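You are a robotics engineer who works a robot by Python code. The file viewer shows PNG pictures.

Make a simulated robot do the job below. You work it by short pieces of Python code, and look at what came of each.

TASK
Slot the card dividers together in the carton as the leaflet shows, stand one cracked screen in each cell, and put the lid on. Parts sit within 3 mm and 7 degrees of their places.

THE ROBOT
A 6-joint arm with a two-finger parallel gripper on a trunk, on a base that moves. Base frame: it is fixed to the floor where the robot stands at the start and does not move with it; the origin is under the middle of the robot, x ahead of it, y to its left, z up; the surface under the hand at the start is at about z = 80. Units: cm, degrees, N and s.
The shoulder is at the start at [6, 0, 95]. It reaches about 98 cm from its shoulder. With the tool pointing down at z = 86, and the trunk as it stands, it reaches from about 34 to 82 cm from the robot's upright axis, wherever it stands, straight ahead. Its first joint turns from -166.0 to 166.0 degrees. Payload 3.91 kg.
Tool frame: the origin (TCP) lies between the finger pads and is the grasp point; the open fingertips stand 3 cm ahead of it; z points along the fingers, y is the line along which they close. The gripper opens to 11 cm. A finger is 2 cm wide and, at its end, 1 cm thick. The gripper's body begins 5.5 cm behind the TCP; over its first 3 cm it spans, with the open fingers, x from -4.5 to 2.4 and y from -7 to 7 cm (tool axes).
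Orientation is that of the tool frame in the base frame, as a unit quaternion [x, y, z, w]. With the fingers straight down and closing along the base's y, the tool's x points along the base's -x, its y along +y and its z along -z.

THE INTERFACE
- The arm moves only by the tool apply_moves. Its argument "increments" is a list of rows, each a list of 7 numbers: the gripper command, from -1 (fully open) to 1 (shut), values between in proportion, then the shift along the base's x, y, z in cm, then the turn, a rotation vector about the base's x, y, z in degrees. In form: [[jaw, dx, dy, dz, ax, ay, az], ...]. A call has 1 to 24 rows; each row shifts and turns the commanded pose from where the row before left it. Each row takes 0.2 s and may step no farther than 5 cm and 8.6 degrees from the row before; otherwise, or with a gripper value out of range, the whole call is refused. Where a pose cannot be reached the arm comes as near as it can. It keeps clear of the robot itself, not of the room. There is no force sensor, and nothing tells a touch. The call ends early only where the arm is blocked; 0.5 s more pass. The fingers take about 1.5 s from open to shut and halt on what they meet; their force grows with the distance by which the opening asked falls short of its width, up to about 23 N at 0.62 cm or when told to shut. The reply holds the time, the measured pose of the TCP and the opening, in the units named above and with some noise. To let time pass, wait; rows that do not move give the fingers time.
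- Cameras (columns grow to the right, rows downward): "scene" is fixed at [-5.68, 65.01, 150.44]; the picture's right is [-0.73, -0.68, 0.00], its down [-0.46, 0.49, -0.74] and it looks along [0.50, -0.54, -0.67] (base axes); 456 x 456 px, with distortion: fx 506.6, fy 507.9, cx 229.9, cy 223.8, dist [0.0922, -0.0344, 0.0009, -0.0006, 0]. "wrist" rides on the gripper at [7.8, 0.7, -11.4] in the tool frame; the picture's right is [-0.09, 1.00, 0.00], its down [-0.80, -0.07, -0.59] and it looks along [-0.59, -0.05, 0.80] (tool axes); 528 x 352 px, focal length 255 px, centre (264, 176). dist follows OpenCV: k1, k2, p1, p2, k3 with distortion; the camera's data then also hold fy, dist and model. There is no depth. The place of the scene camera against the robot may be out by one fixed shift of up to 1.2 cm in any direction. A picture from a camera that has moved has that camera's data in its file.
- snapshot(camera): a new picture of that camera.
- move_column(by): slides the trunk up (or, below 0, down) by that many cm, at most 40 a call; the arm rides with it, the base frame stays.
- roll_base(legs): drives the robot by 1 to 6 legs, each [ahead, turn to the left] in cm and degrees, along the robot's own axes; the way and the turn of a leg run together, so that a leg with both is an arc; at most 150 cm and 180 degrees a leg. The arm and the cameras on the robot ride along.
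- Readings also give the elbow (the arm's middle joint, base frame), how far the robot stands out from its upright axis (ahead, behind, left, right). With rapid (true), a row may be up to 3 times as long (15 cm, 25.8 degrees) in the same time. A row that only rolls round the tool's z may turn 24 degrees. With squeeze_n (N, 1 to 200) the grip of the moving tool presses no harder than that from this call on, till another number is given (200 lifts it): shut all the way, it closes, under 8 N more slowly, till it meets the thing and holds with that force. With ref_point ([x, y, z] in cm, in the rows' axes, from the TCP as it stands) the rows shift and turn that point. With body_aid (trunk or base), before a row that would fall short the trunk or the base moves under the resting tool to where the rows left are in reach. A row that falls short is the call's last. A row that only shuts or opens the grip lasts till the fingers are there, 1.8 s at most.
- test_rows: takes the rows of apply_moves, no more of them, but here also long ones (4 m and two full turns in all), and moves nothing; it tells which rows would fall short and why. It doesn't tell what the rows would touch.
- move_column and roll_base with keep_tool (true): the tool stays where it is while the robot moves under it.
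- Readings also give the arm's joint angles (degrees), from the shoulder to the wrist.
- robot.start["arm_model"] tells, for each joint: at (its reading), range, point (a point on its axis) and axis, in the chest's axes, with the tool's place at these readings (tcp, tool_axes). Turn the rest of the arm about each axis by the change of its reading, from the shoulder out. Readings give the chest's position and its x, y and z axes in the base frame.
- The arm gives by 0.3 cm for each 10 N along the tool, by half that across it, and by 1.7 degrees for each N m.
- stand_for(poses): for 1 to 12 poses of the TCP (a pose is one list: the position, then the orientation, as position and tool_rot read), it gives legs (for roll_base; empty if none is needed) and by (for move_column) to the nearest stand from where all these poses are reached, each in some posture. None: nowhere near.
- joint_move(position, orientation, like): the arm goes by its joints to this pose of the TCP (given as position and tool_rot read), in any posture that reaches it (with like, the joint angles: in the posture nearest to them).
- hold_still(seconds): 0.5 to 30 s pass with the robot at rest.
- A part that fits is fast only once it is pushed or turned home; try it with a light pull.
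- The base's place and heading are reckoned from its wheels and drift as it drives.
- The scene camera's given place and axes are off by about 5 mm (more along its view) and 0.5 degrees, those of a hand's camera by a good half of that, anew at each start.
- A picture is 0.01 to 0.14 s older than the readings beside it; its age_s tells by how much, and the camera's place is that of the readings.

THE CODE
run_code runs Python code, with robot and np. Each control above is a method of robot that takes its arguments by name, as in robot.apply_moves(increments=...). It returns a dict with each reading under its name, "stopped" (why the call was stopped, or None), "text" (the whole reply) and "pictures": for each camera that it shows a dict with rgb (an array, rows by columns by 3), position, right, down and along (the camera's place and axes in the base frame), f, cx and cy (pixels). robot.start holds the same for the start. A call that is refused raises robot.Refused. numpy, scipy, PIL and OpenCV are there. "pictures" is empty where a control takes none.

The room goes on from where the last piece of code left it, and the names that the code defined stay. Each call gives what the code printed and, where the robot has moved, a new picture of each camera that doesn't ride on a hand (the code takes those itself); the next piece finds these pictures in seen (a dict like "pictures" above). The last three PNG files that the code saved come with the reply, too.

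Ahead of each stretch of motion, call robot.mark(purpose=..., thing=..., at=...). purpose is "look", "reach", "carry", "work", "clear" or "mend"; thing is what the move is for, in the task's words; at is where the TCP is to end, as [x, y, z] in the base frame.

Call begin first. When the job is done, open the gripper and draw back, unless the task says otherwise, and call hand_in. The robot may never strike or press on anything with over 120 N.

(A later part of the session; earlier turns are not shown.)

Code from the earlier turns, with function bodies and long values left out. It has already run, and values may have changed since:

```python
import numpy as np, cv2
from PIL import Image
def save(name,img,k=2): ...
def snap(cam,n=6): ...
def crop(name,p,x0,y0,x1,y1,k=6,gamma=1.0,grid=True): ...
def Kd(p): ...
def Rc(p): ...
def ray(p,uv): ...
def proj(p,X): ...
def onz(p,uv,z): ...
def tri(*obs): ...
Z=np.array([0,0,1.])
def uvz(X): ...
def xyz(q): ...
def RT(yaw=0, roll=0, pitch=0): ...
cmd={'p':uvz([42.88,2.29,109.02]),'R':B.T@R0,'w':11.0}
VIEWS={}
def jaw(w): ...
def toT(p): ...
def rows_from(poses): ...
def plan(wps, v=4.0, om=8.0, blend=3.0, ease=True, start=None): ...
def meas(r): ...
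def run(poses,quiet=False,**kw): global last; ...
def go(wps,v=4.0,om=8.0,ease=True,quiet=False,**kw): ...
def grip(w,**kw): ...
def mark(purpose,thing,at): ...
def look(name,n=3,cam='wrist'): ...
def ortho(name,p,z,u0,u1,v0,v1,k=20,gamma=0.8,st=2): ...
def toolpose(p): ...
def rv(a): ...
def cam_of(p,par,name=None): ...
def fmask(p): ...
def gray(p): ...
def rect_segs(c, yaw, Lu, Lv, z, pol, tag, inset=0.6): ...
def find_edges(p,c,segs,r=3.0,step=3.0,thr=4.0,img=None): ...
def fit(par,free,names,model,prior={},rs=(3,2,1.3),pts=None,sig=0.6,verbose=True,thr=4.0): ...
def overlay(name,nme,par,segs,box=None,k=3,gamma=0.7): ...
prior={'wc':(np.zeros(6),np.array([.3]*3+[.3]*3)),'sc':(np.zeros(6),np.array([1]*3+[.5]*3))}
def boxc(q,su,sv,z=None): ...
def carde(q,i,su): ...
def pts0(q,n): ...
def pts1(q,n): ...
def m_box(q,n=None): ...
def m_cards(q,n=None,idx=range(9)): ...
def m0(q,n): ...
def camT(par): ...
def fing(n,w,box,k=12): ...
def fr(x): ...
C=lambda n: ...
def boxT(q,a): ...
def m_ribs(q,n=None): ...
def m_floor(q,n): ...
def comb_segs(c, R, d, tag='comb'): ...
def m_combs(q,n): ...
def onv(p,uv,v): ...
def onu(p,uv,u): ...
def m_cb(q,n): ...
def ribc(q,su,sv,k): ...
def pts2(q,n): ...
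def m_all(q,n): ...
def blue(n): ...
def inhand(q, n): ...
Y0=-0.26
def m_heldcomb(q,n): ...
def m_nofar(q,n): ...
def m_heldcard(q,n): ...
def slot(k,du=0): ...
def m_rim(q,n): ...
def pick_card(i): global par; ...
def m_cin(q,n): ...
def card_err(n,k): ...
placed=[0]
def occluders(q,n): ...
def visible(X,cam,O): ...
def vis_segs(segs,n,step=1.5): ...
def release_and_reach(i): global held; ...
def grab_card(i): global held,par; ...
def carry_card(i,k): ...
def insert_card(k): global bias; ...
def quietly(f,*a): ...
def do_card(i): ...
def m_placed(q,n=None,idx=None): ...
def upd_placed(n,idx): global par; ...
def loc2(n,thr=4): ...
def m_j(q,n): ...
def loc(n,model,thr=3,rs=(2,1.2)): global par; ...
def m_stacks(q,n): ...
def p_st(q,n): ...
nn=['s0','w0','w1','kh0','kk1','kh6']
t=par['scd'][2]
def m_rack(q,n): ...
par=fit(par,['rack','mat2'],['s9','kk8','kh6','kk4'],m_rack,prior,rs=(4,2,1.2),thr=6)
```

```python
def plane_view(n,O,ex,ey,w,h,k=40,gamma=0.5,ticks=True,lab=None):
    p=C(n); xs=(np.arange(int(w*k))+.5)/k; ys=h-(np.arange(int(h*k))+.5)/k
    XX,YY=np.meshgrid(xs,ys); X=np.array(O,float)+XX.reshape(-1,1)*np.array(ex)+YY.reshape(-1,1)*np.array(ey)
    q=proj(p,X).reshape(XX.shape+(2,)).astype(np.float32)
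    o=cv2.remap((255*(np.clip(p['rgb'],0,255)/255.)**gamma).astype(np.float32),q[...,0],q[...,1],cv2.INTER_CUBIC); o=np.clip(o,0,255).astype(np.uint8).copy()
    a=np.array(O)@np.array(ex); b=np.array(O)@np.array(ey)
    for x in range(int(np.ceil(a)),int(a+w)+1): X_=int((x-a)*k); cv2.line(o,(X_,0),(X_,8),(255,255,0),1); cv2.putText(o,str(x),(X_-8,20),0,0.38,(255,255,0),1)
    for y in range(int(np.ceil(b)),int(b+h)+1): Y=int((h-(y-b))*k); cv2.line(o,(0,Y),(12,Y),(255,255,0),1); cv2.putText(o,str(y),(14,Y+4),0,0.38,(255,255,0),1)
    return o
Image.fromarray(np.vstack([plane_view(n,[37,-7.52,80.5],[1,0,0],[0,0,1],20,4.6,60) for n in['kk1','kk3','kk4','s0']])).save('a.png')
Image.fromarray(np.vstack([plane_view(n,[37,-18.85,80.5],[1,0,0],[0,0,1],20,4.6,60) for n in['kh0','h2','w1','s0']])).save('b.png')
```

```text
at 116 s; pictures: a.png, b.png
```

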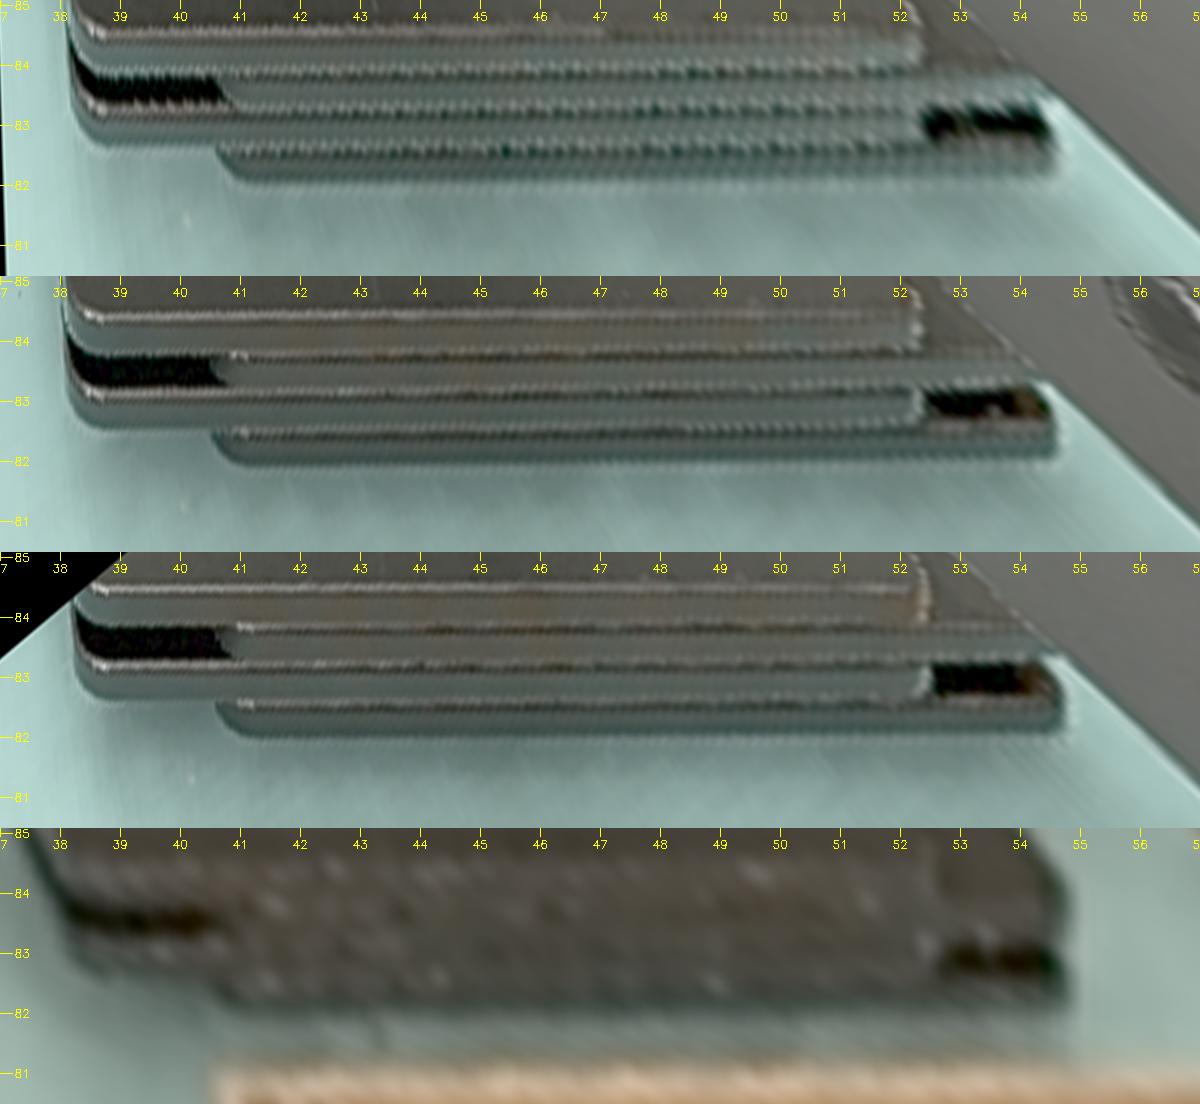

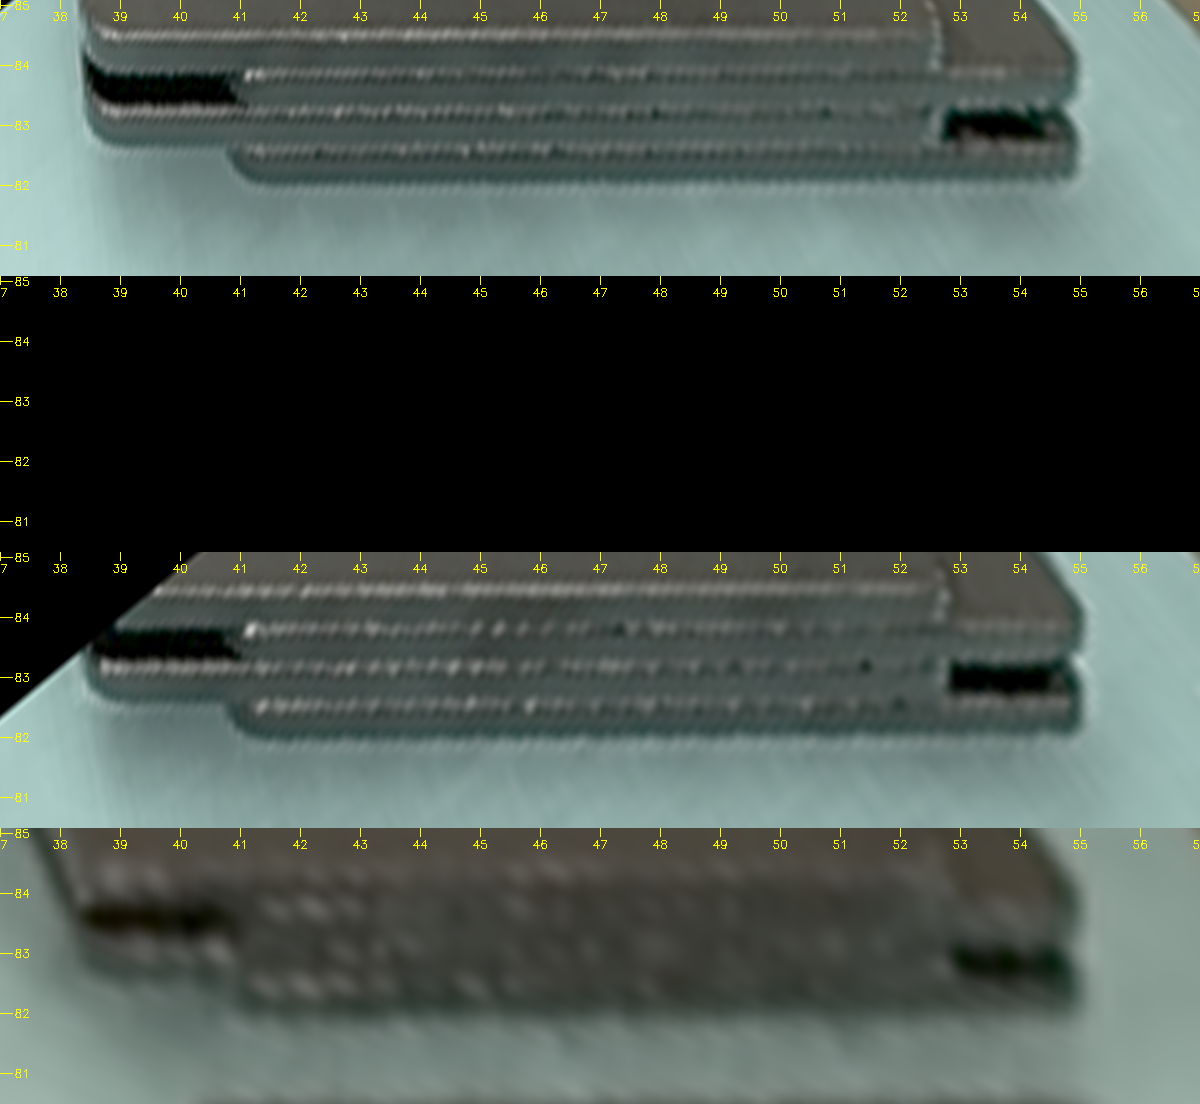

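```python
par['scd']=np.array([14.6,6.62,0.63])
par['lid']=np.array([69.2,-17.3,-.25,88.7]); par['lidd']=np.array([18.9,18.1,7.0])
def lidT(q,a,b,c):
    l=q['lid']; d=q['lidd']; return np.array([l[0],l[1],l[3]])+rv([0,0,l[2]])@[a*d[0]/2,b*d[1]/2,-c*d[2]]
def p_lid(q,n):
    if n=='s0': return [(lidT(q,-1,1,0),(203.3,152.3)),(lidT(q,-1,1,1),(204,179)),(lidT(q,-1,-1,0),(245.7,116.3)),(lidT(q,-1,-1,1),(245.5,141)),(lidT(q,1,-1,0),(181.7,93.3))]
    if n=='w0': return [(lidT(q,-1,1,0),(276,186.5)),(lidT(q,-1,1,1),(274.5,162.3)),(lidT(q,-1,-1,0),(173.5,208.7)),(lidT(q,-1,-1,1),(184,183.5))]
    if n=='w1': return [(lidT(q,-1,-1,0),(24,236.8)),(lidT(q,-1,-1,1),(59,202))]
    if n=='kh0': return [(lidT(q,-1,-1,1),(86.7,216))]
par=fit(par,['lid','lidd'],['s0','w0','w1','kh0'],None,prior,rs=(0,),pts=p_lid); print(par['lid'],par['lidd'])
def chan(n,suf,f):
    VIEWS[n+suf]=dict(VIEWS[n]); gray(VIEWS[n+suf]); VIEWS[n+suf]['g']=f(VIEWS[n]['rgb'].astype(np.float32))
    if 'd_'+n in par: par['d_'+n+suf]=par['d_'+n]
    return n+suf
def red(n): return chan(n,'r',lambda a:200*(a[...,0]-a[...,2])/(a.sum(2)+30)*3)
def m_lid(q,n):
    T=lambda *a: lidT(q,*a); s=[('bn',T(-1,-.9,1),T(-1,.8,1),Z),('vr',T(-1,-1,.15),T(-1,-1,.9),np.array([0,1.,0]))]
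    if n[0]=='s': s+=[('tr',T(-.9,-1,0),T(.9,-1,0),np.array([0,1.,0])),('tf',T(1,-.9,0),T(1,-.3,0),np.array([-1.,0,0])),('bl',T(-.97,1,1),T(-.88,1,1),Z)]
    return s
def m_lid2(q,n):
    T=lambda *a: lidT(q,*a); return [('tn',T(-1,-.9,0),T(-1,.9,0),np.array([1.,0,0]))]+([('tl',T(-.95,1,0),T(-.5,1,0),np.array([0,-1.,0]))] if n in('s0','w0') else [])
nn=[red(n) for n in['s0','w0','w1','kh0','kh6']]+['s0','w0','w1']
prior['lid']=(par['lid'].copy(),np.array([.3,.3,.5,.3])); prior['lidd']=(par['lidd'].copy(),np.array([.3,.3,.3]))
par=fit(par,['lid','lidd'],nn,lambda q,n:m_lid(q,n) if n.endswith('r') else m_lid2(q,n),prior,rs=(2,1.3),thr=4); print(par['lid'],par['lidd'],fit.sd['lid'],fit.sd['lidd'])
s0=C('s0')
print('mat corner',tri((s0,(346,170)),(C('w0'),(86.5,46.5))),'table corner',tri((s0,(359.5,166)),(C('w0'),(54.5,43.5))))
print('front edge from h1',[onz(C('h1'),a,80.95) for a in[(438,210),(497,80),(527,12)]],[onz(s0,a,80.95) for a in[(147,454),(250,310),(359.5,166)]])
overlay('a.png','w0',par,m_lid(par,'w0')+m_lid2(par,'w0'),(130,140,330,240),6)
ortho('b.png',s0,81.0,28,92,-60,0,16)
```

```text
{'ps0': (10, 0.25), 'pw0': (8, 0.15), 'pw1': (4, 0.5), 'pkh0': (2, 0.16)}
[ 69.401 -17.789  -0.474  88.42 ] [18.856 18.001  7.161]
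{'s0r': (47, 0.22), 'w0r': (31, 0.11), 'w1r': (24, 0.09), 'kh6r': (4, 0.23), 's0': (22, 0.33), 'w0': (18, 0.08)}
[ 69.388 -17.698  -0.2    88.478] [18.832 18.045  7.091] [0.078 0.067 0.173 0.066] [0.099 0.081 0.04 ]
mat corner (array([ 34.424, -28.795,  81.117]), [array([-0.,  0.]), array([-0.1, -0. ])]) table corner (array([ 32.833, -33.696,  79.832]), [array([ 0.1, -0. ]), array([0.2, 0.1])])
front edge from h1 [array([33.755, 21.284, 80.95 ]), array([33.447,  4.969, 80.95 ]), array([33.416, -0.27 , 80.95 ])] [array([32.782, 45.322, 80.95 ]), array([33.003, 17.327, 80.95 ]), array([ 32.447, -32.104,  80.95 ])]
at 116 s; pictures: a.png, b.png
```

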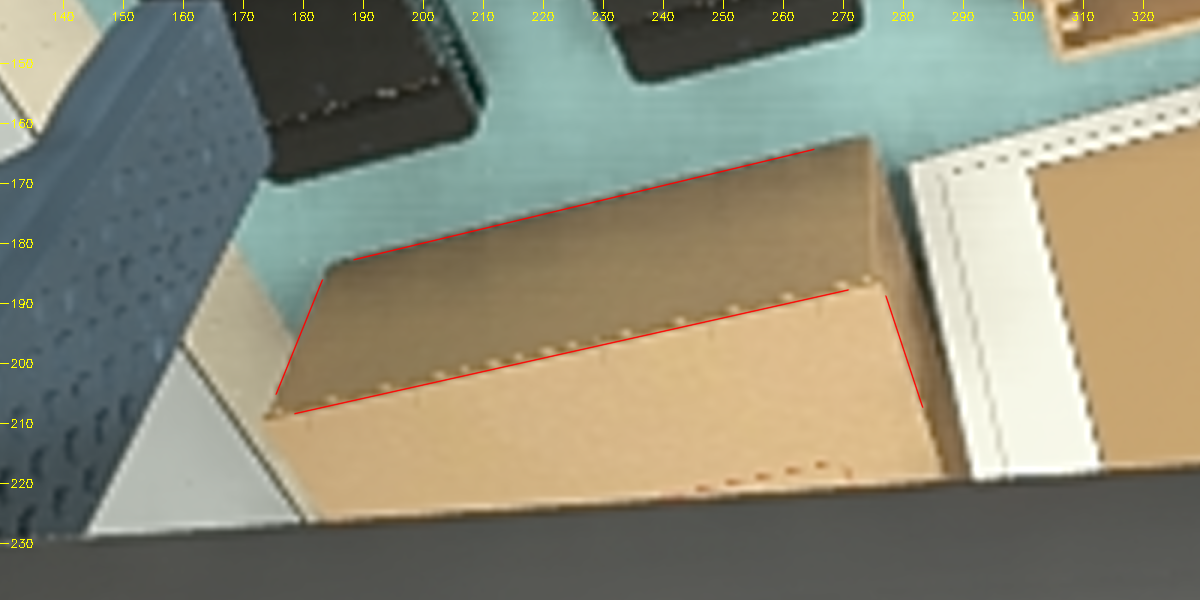

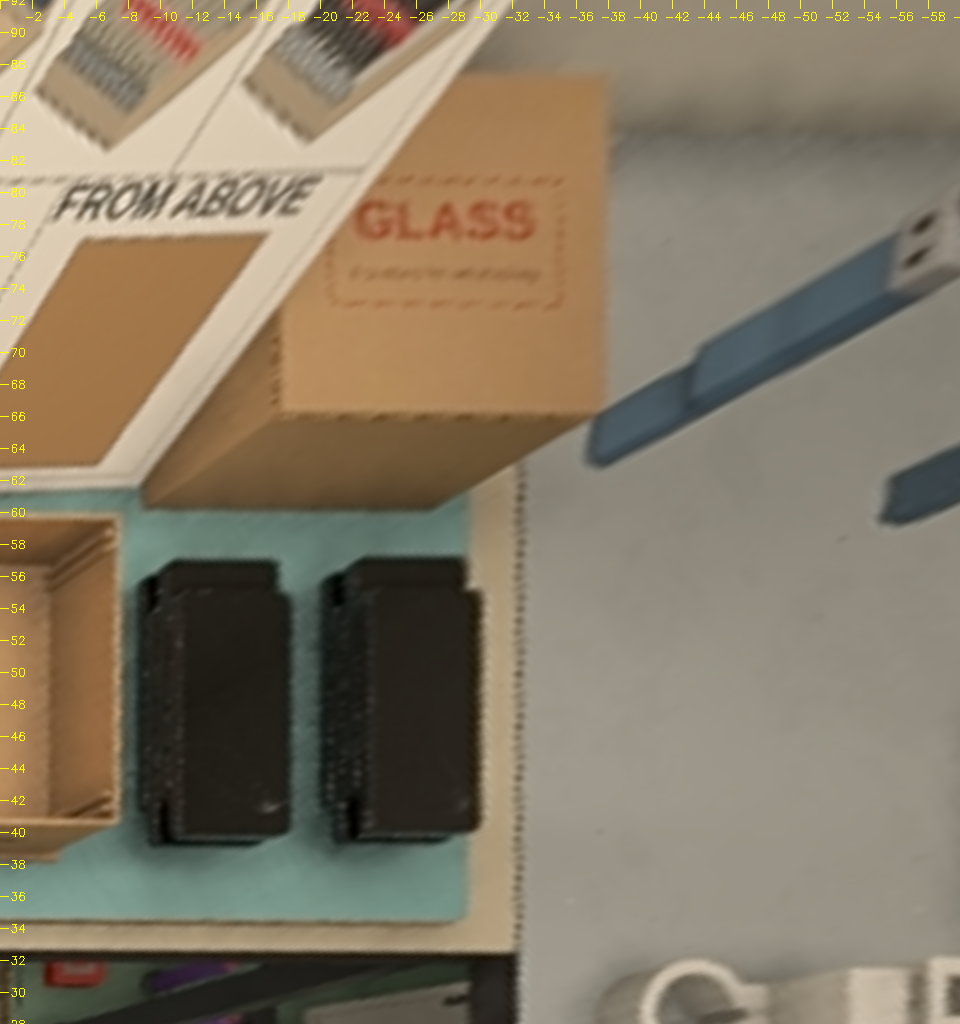

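```python
p0=cmd['p'].copy(); mark('clear','grey card divider',p0+[0,0,2.6]); grip(0.72,quiet=True); held=None
SL,SW,ST=14.6,6.62,0.63; ztop=[84.54,83.90,83.26,82.62]
stack=[dict(u=[45.42,47.82],v=-10.85),dict(u=[45.68,48.08],v=-22.15)]
pt=np.array([stack[0]['u'][0]-0.6,stack[0]['v'],ztop[0]+2.52])
mark('reach','cracked screen',pt)
go([(p0+[0,0,2.0],None,None,1.5),(p0+[0,-1.0,3.6],None,None,2.0),(pt+[-0.1,2.0,5.2],RT(Y0),8.0),(pt+[-0.1,0.15,1.6],None,None,2.0)])
look('a0'); look('a0s',4,'scene'); known=[0,1,2,3,4,5]; loc2('a0')
overlay('a.png','a0',par,loc2.segs+rect_segs([stack[0]['u'][0],stack[0]['v']],-.25,SL,SW,ztop[0],1,'s'),(0,0,528,240),2.6,0.5)
crop('b.png',VIEWS['a0s'],140,160,300,300,7,0.8)
```

```text
t 118.9 at [ 44.811 -10.738  88.8  ] err [ 0.091 -0.038  0.14 ] rot err [ 0.228 -0.023 -0.057] w 8.0 J [2.8, 11.7, 0.0, 124.5, 0.4, 43.9, -13.9]
{'a0': (408, 0.12)}
a0 true-cmd [0.139 0.094 0.28 ] [ 0.246 -0.028 -0.183] delta [-0.015  0.134  0.037 -0.011  0.035 -0.143]
at 119 s; pictures: scene, a.png, b.png
```

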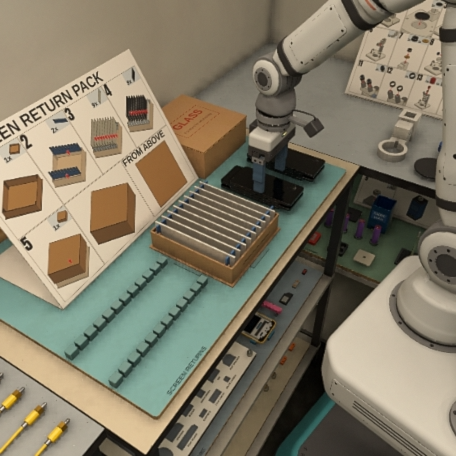

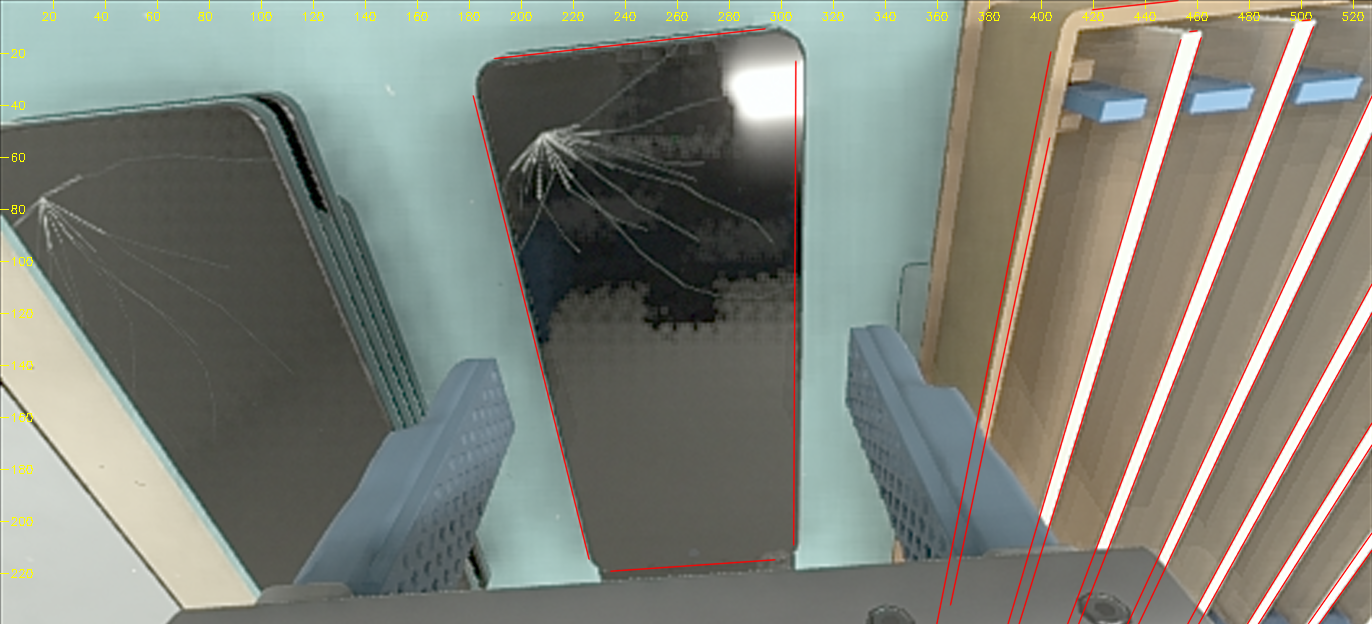

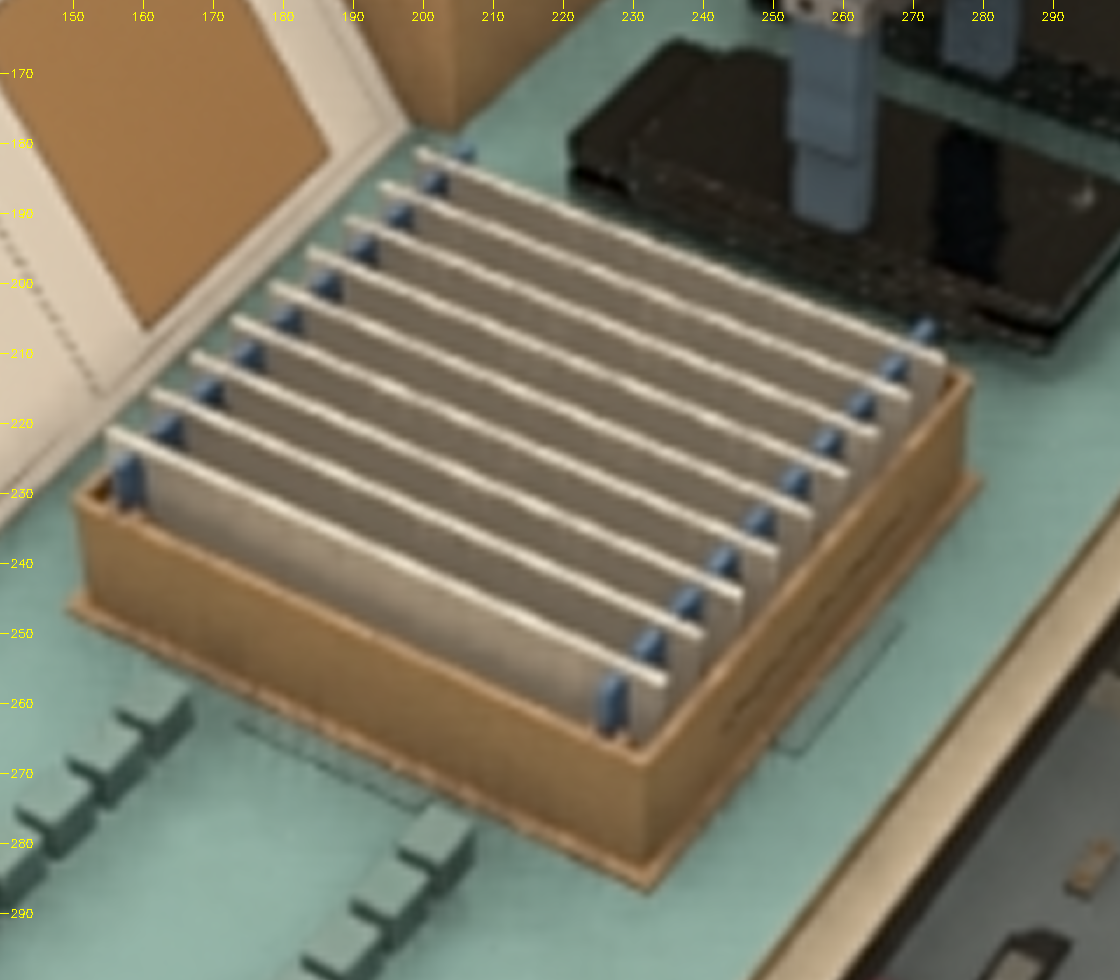

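```python
import time
par['top']=np.array([45.42,-10.85,-.25,84.54]); par['topd']=np.array([14.6,6.62])
def m_top(q,n):
    s=rect_segs(q['top'],q['top'][2],q['topd'][0],q['topd'][1],q['top'][3]-0.05,-1,'s',1.0)
    return [a for a in s if a[0]=='sright' or (n=='a0' and a[0]=='sleft')]
pl={'kh0':[],'k0':[],'kk1':[0],'kk3':[0,1,2],'kh6':list(range(6)),'kh8':list(range(8)),'kk8':list(range(8)),'a0':list(range(5)),'a0s':list(range(9))}
SG={}
sv_placed=list(placed)
for n in pl:
    placed=pl[n] if n not in('a0',) else list(range(9)); 
    held=None if n in('a0','a0s','k0') else (8.8,.25,2.7)
    par['hand']=np.array([-2.3,-0.02,2,0,0,0.])
    cam=C(n)['position']; O=occluders(par,n) if n!='a0s' else occluders(par,'a0')
    segs=[]
    for i,s in enumerate(m_box(par)):
        for j in range(8):
            a=s[1]+(s[2]-s[1])*j/8; b=s[1]+(s[2]-s[1])*(j+1)/8
            if not s[0].endswith('far') and all(visible(x+sg*0.1*s[3],cam,O) for x in(a,b) for sg in(-1,1)): segs.append((i,j))
    SG[n]=segs
placed=sv_placed; held=None
def m_j(q,n):
    if n in('w0','w1','s0'): return m_box(q)+m_top(q,n)
    mb=m_box(q); s=[(mb[i][0],mb[i][1]+(mb[i][2]-mb[i][1])*j/8,mb[i][1]+(mb[i][2]-mb[i][1])*(j+1)/8,mb[i][3]) for i,j in SG[n]]
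    return s+m_placed(q,idx=pl[n])+(m_top(q,n) if n in('a0','kh0','kk1','kk3','kh6') else [])
nn=list(pl)+['w0','w1','s0']
fr_=['wc','sc','box','boxd','pc','pcz','top','topd']+['d_'+n for n in nn if VIEWS[n]['cam']=='wrist']
pr=dict(prior); pr['box']=(par['box'].copy(),np.array([.02,.02,.05,.05])); pr['topd']=(par['topd'].copy(),np.array([.01,.1])); pr['top']=(par['top'].copy(),np.array([.01,.3,.5,.3]))
for n in nn: pr['d_'+n]=(np.zeros(6),np.array([.025]*3+[.04]*3))
par['d_a0']*=0
t0=time.time(); par3=fit(par,fr_,nn,m_j,pr,rs=(3,1.5),thr=4); print(time.time()-t0)
for k in fr_: print(k,par3[k].T if k!='pc' else (par3[k]-prior['pc'][0]).T)
overlay('a.png','a0',par3,m_j(par3,'a0'),(150,0,528,240),3.6,0.5)
```

```text
{'kh0': (227, 0.09), 'k0': (217, 0.12), 'kk1': (390, 0.12), 'kk3': (520, 0.12), 'kh6': (786, 0.12), 'kh8': (873, 0.08), 'kk8': (642, 0.12), 'a0': (398, 0.14), 'a0s': (577, 0.28), 'w0': (246, 0.09), 'w1': (301, 0.14), 's0': (184, 0.34)}
64.1195478439331
wc [-0.054  0.206  0.357 -0.1    0.185  0.074]
sc [ 0.356  0.716 -0.9   -0.402  0.012  0.235]
box [47.515  5.838 -0.195 85.434]
boxd [18.229 17.413  0.317]
pc [[-0.023 -0.011 -0.023 -0.013 -0.016 -0.02  -0.029 -0.011 -0.01 ]
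 [-0.     0.003  0.006  0.014  0.008 -0.009 -0.008  0.004  0.025]
 [ 0.123  0.066 -0.045  0.068  0.087 -0.008  0.097 -0.049 -0.001]]
pcz [86.896]
top [ 45.42  -10.787  -0.235  84.541]
topd [14.6   6.75]
d_kh0 [ 0.023 -0.082  0.068  0.018 -0.017  0.028]
d_k0 [ 0.071 -0.004 -0.029  0.034 -0.013  0.053]
d_kk1 [-0.058 -0.047 -0.067  0.129  0.013  0.048]
d_kk3 [-0.124 -0.028  0.037  0.051  0.01  -0.12 ]
d_kh6 [ 0.082  0.046  0.069 -0.002 -0.021  0.032]
d_kh8 [ 0.025 -0.013 -0.015 -0.013 -0.034  0.007]
d_kk8 [ 0.021  0.052 -0.051 -0.019 -0.041  0.017]
d_a0 [-0.005  0.083 -0.003 -0.077  0.06  -0.036]
d_w0 [-0.01   0.013 -0.025 -0.007  0.019  0.001]
d_w1 [-0.003 -0.04   0.016 -0.076  0.011  0.002]
at 119 s; pictures: a.png
```

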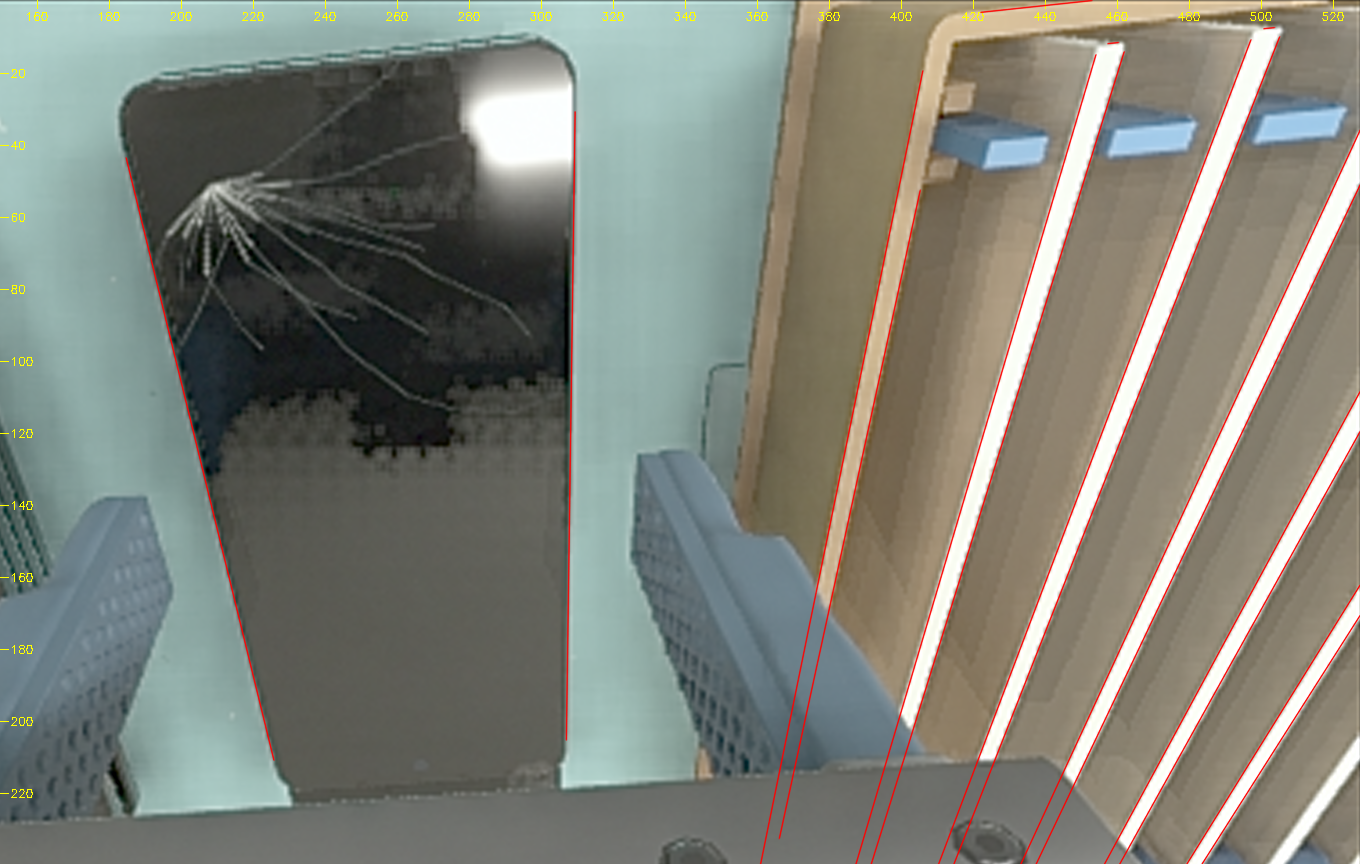

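```python
sc_old=par['sc'].copy(); par=par3; par['sc']=sc_old; known=list(range(9)); SW=6.72
stack[0]['v']=-10.79; stack[1]['v']=-22.12
P,R=C('a0')['tool']; print(P,P-cmd['p'])
pt=np.array([44.87,-10.79,87.06]); 
go([(cmd['p']+pt-P,None,None,0.9)])
look('a1'); P,R=loc2('a1'); print(P)
crop('a.png',VIEWS['a1'],140,0,400,230,4.5,0.5)
```

```text
[ 44.868 -10.656  88.9  ] [0.148 0.044 0.24 ]
t 120.0 at [ 44.929 -10.965  86.99 ] err [ 0.208 -0.131  0.17 ] rot err [ 0.114 -0.011 -0.057] w 8.0 J [3.1, 13.7, 0.0, 125.4, 0.3, 41.0, -14.2]
{'a1': (319, 0.17)}
a1 true-cmd [ 0.164 -0.067  0.206] [ 0.117 -0.048 -0.128] delta [-0.037  0.026  0.001 -0.025  0.02  -0.055]
[ 44.886 -10.901  87.026]
at 120 s; pictures: scene, a.png
```

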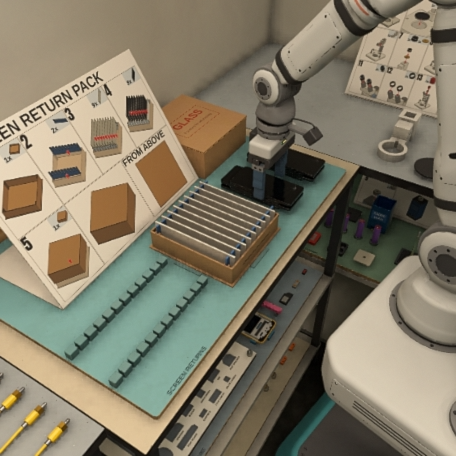

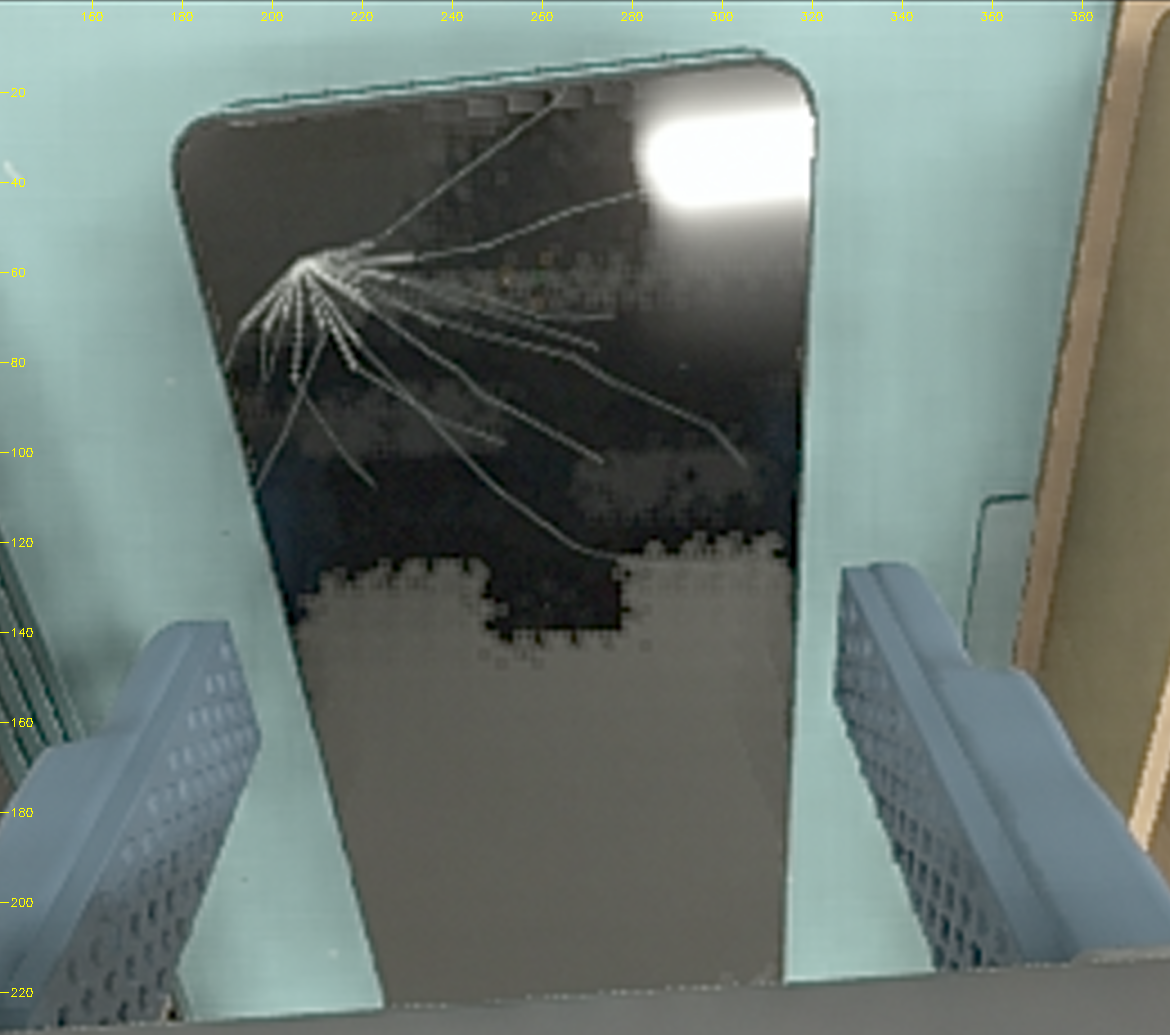

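```python
grip(0.0,squeeze_n=14)
p0=cmd['p'].copy()
AX=uvz([6,0,0])
def radial(pt):
    d=np.array([pt[0]-AX[0],pt[1]-AX[1],0]); az=np.degrees(np.arctan2(d[1],d[0])); r=d/np.linalg.norm(d); return az,r,np.cross(Z,r)
FACE=np.array([59.97,-18.0,88.48]); AZ,RH,TH_=radial(FACE); print(AZ)
mark('carry','cracked screen',FACE+RH*1.3+[0,0,3.2])
go([(p0+[0,0,2.0],None,None,1.0)])
look('a2'); look('a2s',4,'scene')
crop('a.png',VIEWS['a2'],140,0,400,230,4.5,0.5); crop('b.png',VIEWS['a2s'],210,130,330,220,10,0.5)
```

```text
t 121.3 at [ 44.922 -10.953  86.99 ] err [ 0.2   -0.119  0.17 ] rot err [ 0.114 -0.011 -0.057] w 6.7 J [3.1, 13.8, 0.0, 125.3, 0.3, 41.0, -14.2]
-17.300120698082182
t 122.5 at [ 44.851 -10.899  89.18 ] err [ 0.129 -0.064  0.36 ] rot err [ 0.114 -0.011 -0.057] w 6.7 J [3.0, 11.5, 0.0, 124.2, 0.3, 44.3, -14.0]
at 122 s; pictures: scene, a.png, b.png
```

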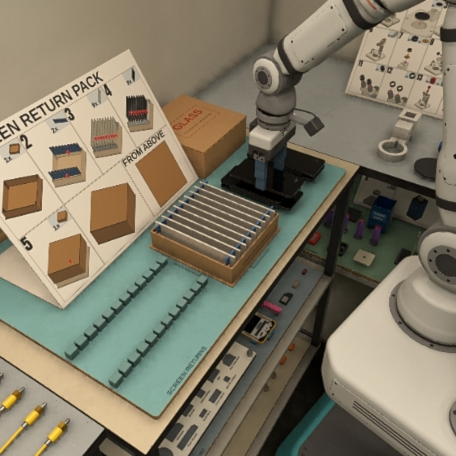

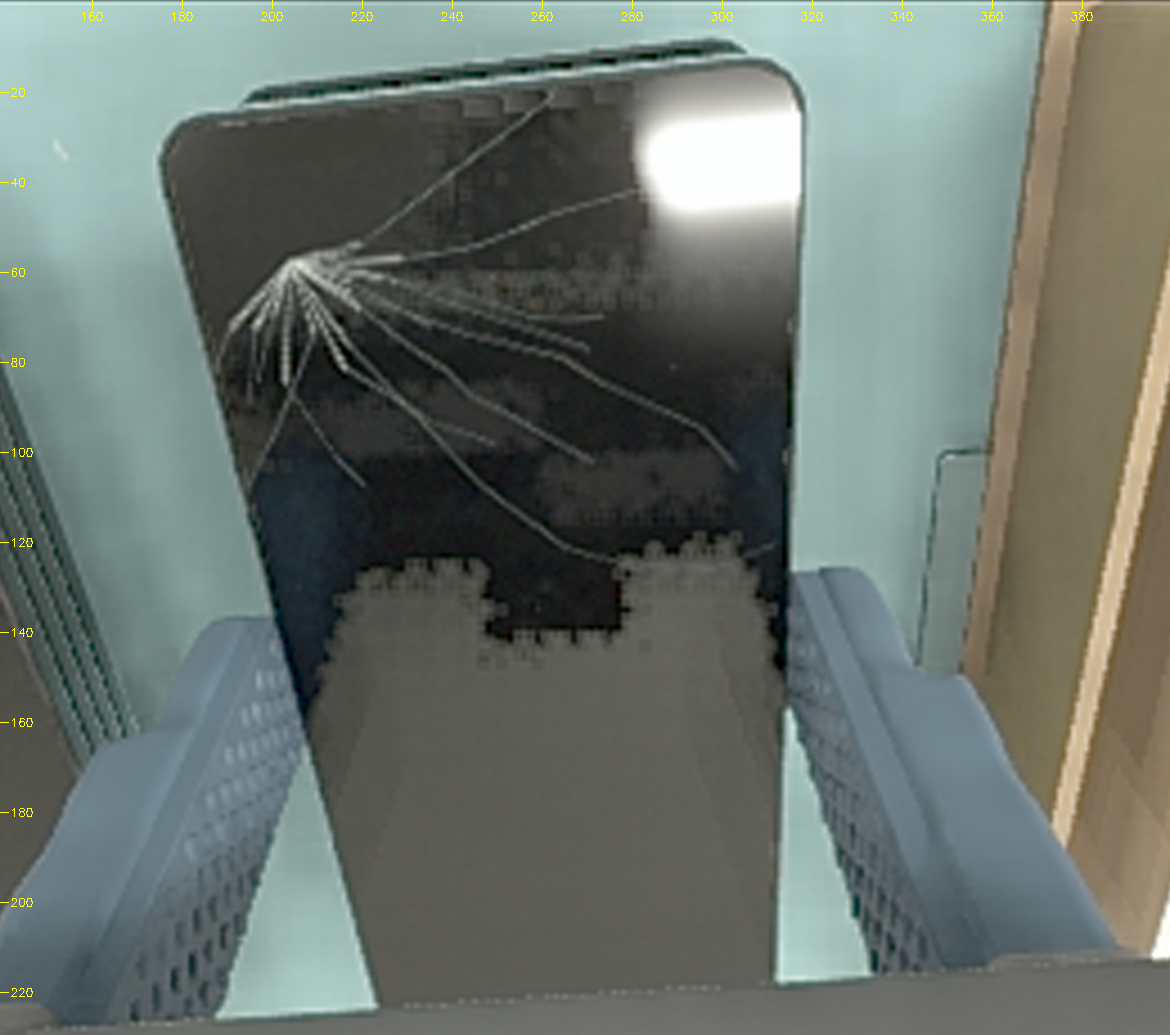

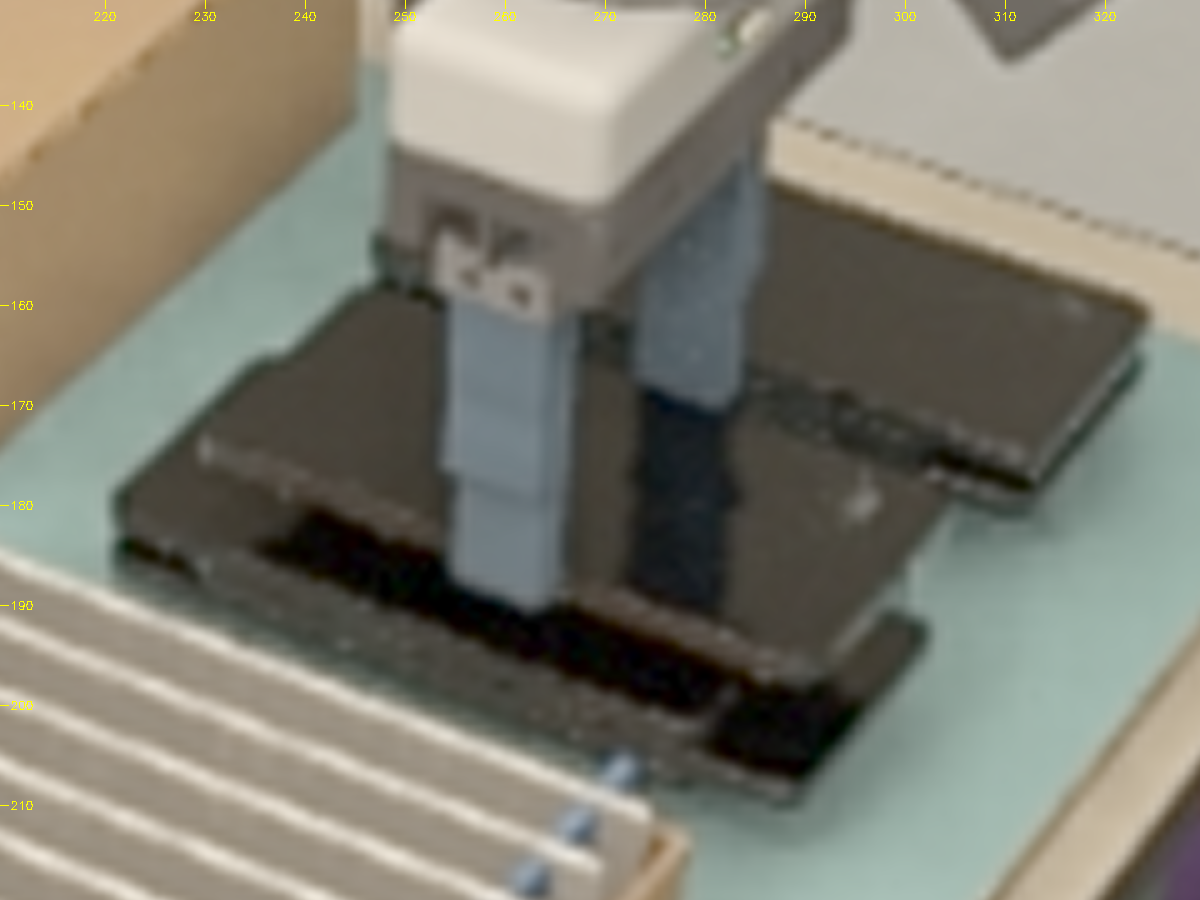

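```python
SW=6.75; OV=2.0
RW=RT(AZ+90); CEN=FACE+RH*(SW/2-OV)+TH_*1.2
hw=np.array([-0.54,0,3.12])      # centre of the screen's lower face in the tool
pt=CEN-RW@hw; print(pt)
p0=cmd['p'].copy()
go([(p0+[1.5,-0.7,3.6],RT(8),None,2.5),(pt+[-1,0,1.8],RW),(pt+[0,0,0.45],None,None,1.0)])
look('a3'); look('a3s',4,'scene')
par['d_a3']=np.zeros(6)
overlay('a.png','a3',par,m_lid(par,'s')+m_lid2(par,'s0')+m_placed(par),(0,0,528,240),2.6,0.6); crop('b.png',VIEWS['a3s'],160,80,280,190,9,0.6)
```

```text
[ 61.479 -17.779  91.6  ]
t 125.3 at [ 61.595 -17.903  92.2  ] err [ 0.116 -0.125  0.15 ] rot err [ 0.04   0.157 -0.124] w 6.7 J [5.6, 31.1, 0.0, 87.7, 0.0, 61.3, -89.3]
at 125 s; pictures: scene, a.png, b.png
```

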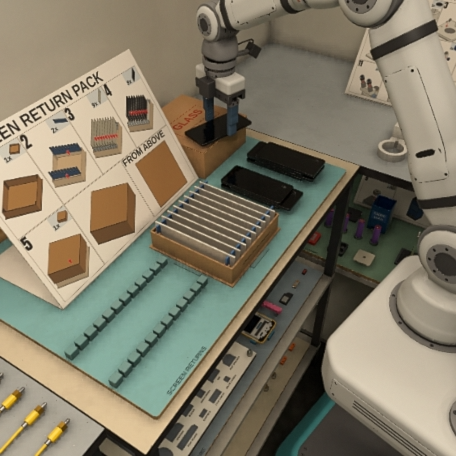

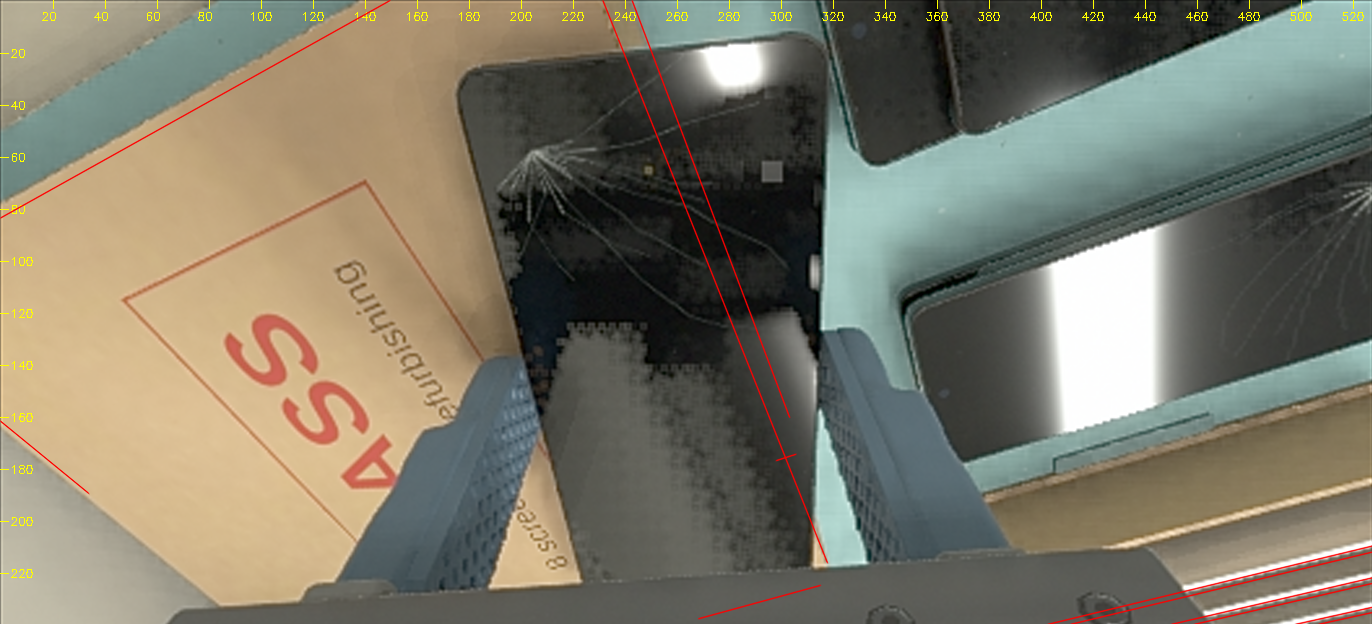

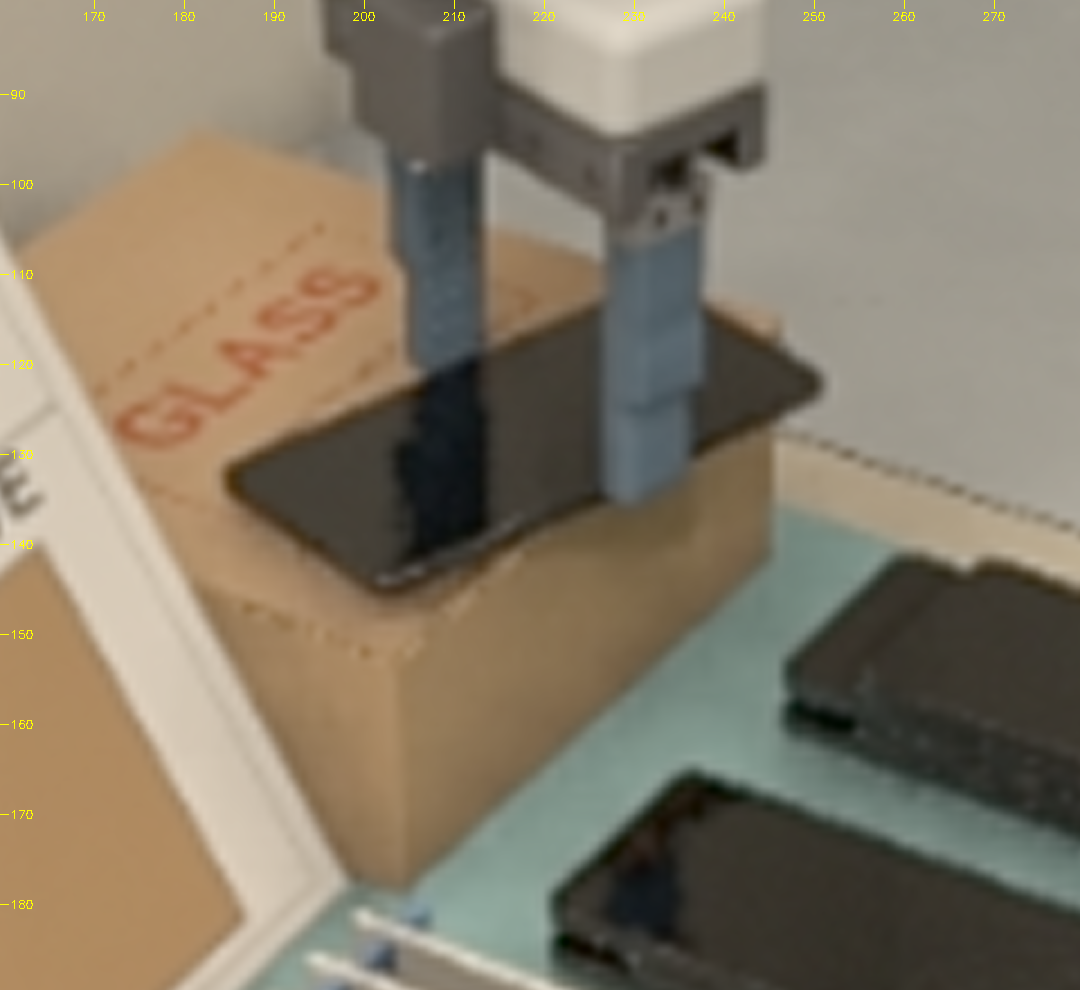

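```python
print(tri((C('a3'),(140,69.3)),(C('s0'),(219.2,113))),tri((C('a3'),(47,114.5)),(C('s0'),(195.5,104.3))))
print('right top edge',[onz(C('a3'),a,88.48) for a in[(0,77),(70,38),(140,1)]],'far',[onz(C('a3'),a,88.48) for a in[(0,162),(60,214)]])
PHI=17.0
def RP(phi,az=None):
    az=AZ if az is None else az
    t=np.array([-np.sin(np.radians(az)),np.cos(np.radians(az)),0])
    return rv(-t*(90-phi))@RT(az+90)
print(RP(PHI).T)
EDGE=FACE-RH*OV; E=1.1; WO=2.4
def pinch_pose(edge,phi,e,w,gap):
    # edge: the plate's lower outer edge; lower pad runs 'gap' below it; tip reaches e past it
    R=RP(phi); return edge+R[:,2]*(e-3.0)-R[:,1]*(w/2-gap)
pp=pinch_pose(EDGE,PHI,E,WO,0.3); print(pp)
print(robot.test_rows(increments=rows_from([(cmd['p']+[0,0,1],cmd['R'],8),(pp-RP(PHI)[:,2]*2+[0,0,2],RP(55),4),(pp,RP(PHI),2.4)]))['text'])
```

```text
(array([ 65.999, -24.324,  88.329]), [array([ 0.9, -0.9]), array([-0.3, -0.2])]) (array([ 72.802, -24.359,  88.545]), [array([ 0.5, -0.3]), array([-0.1, -0.1])])
right top edge [array([ 73.459, -26.969,  88.48 ]), array([ 68.325, -26.93 ,  88.48 ]), array([ 63.997, -26.832,  88.48 ])] far [array([ 78.804, -23.071,  88.48 ]), array([ 79.087, -17.78 ,  88.48 ])]
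[[-0.297 -0.955 -0.   ]
 [-0.279  0.087 -0.956]
 [ 0.913 -0.284 -0.292]]
[ 56.577 -16.943  89.896]
every row is in reach
at 125 s; pictures: scene
```

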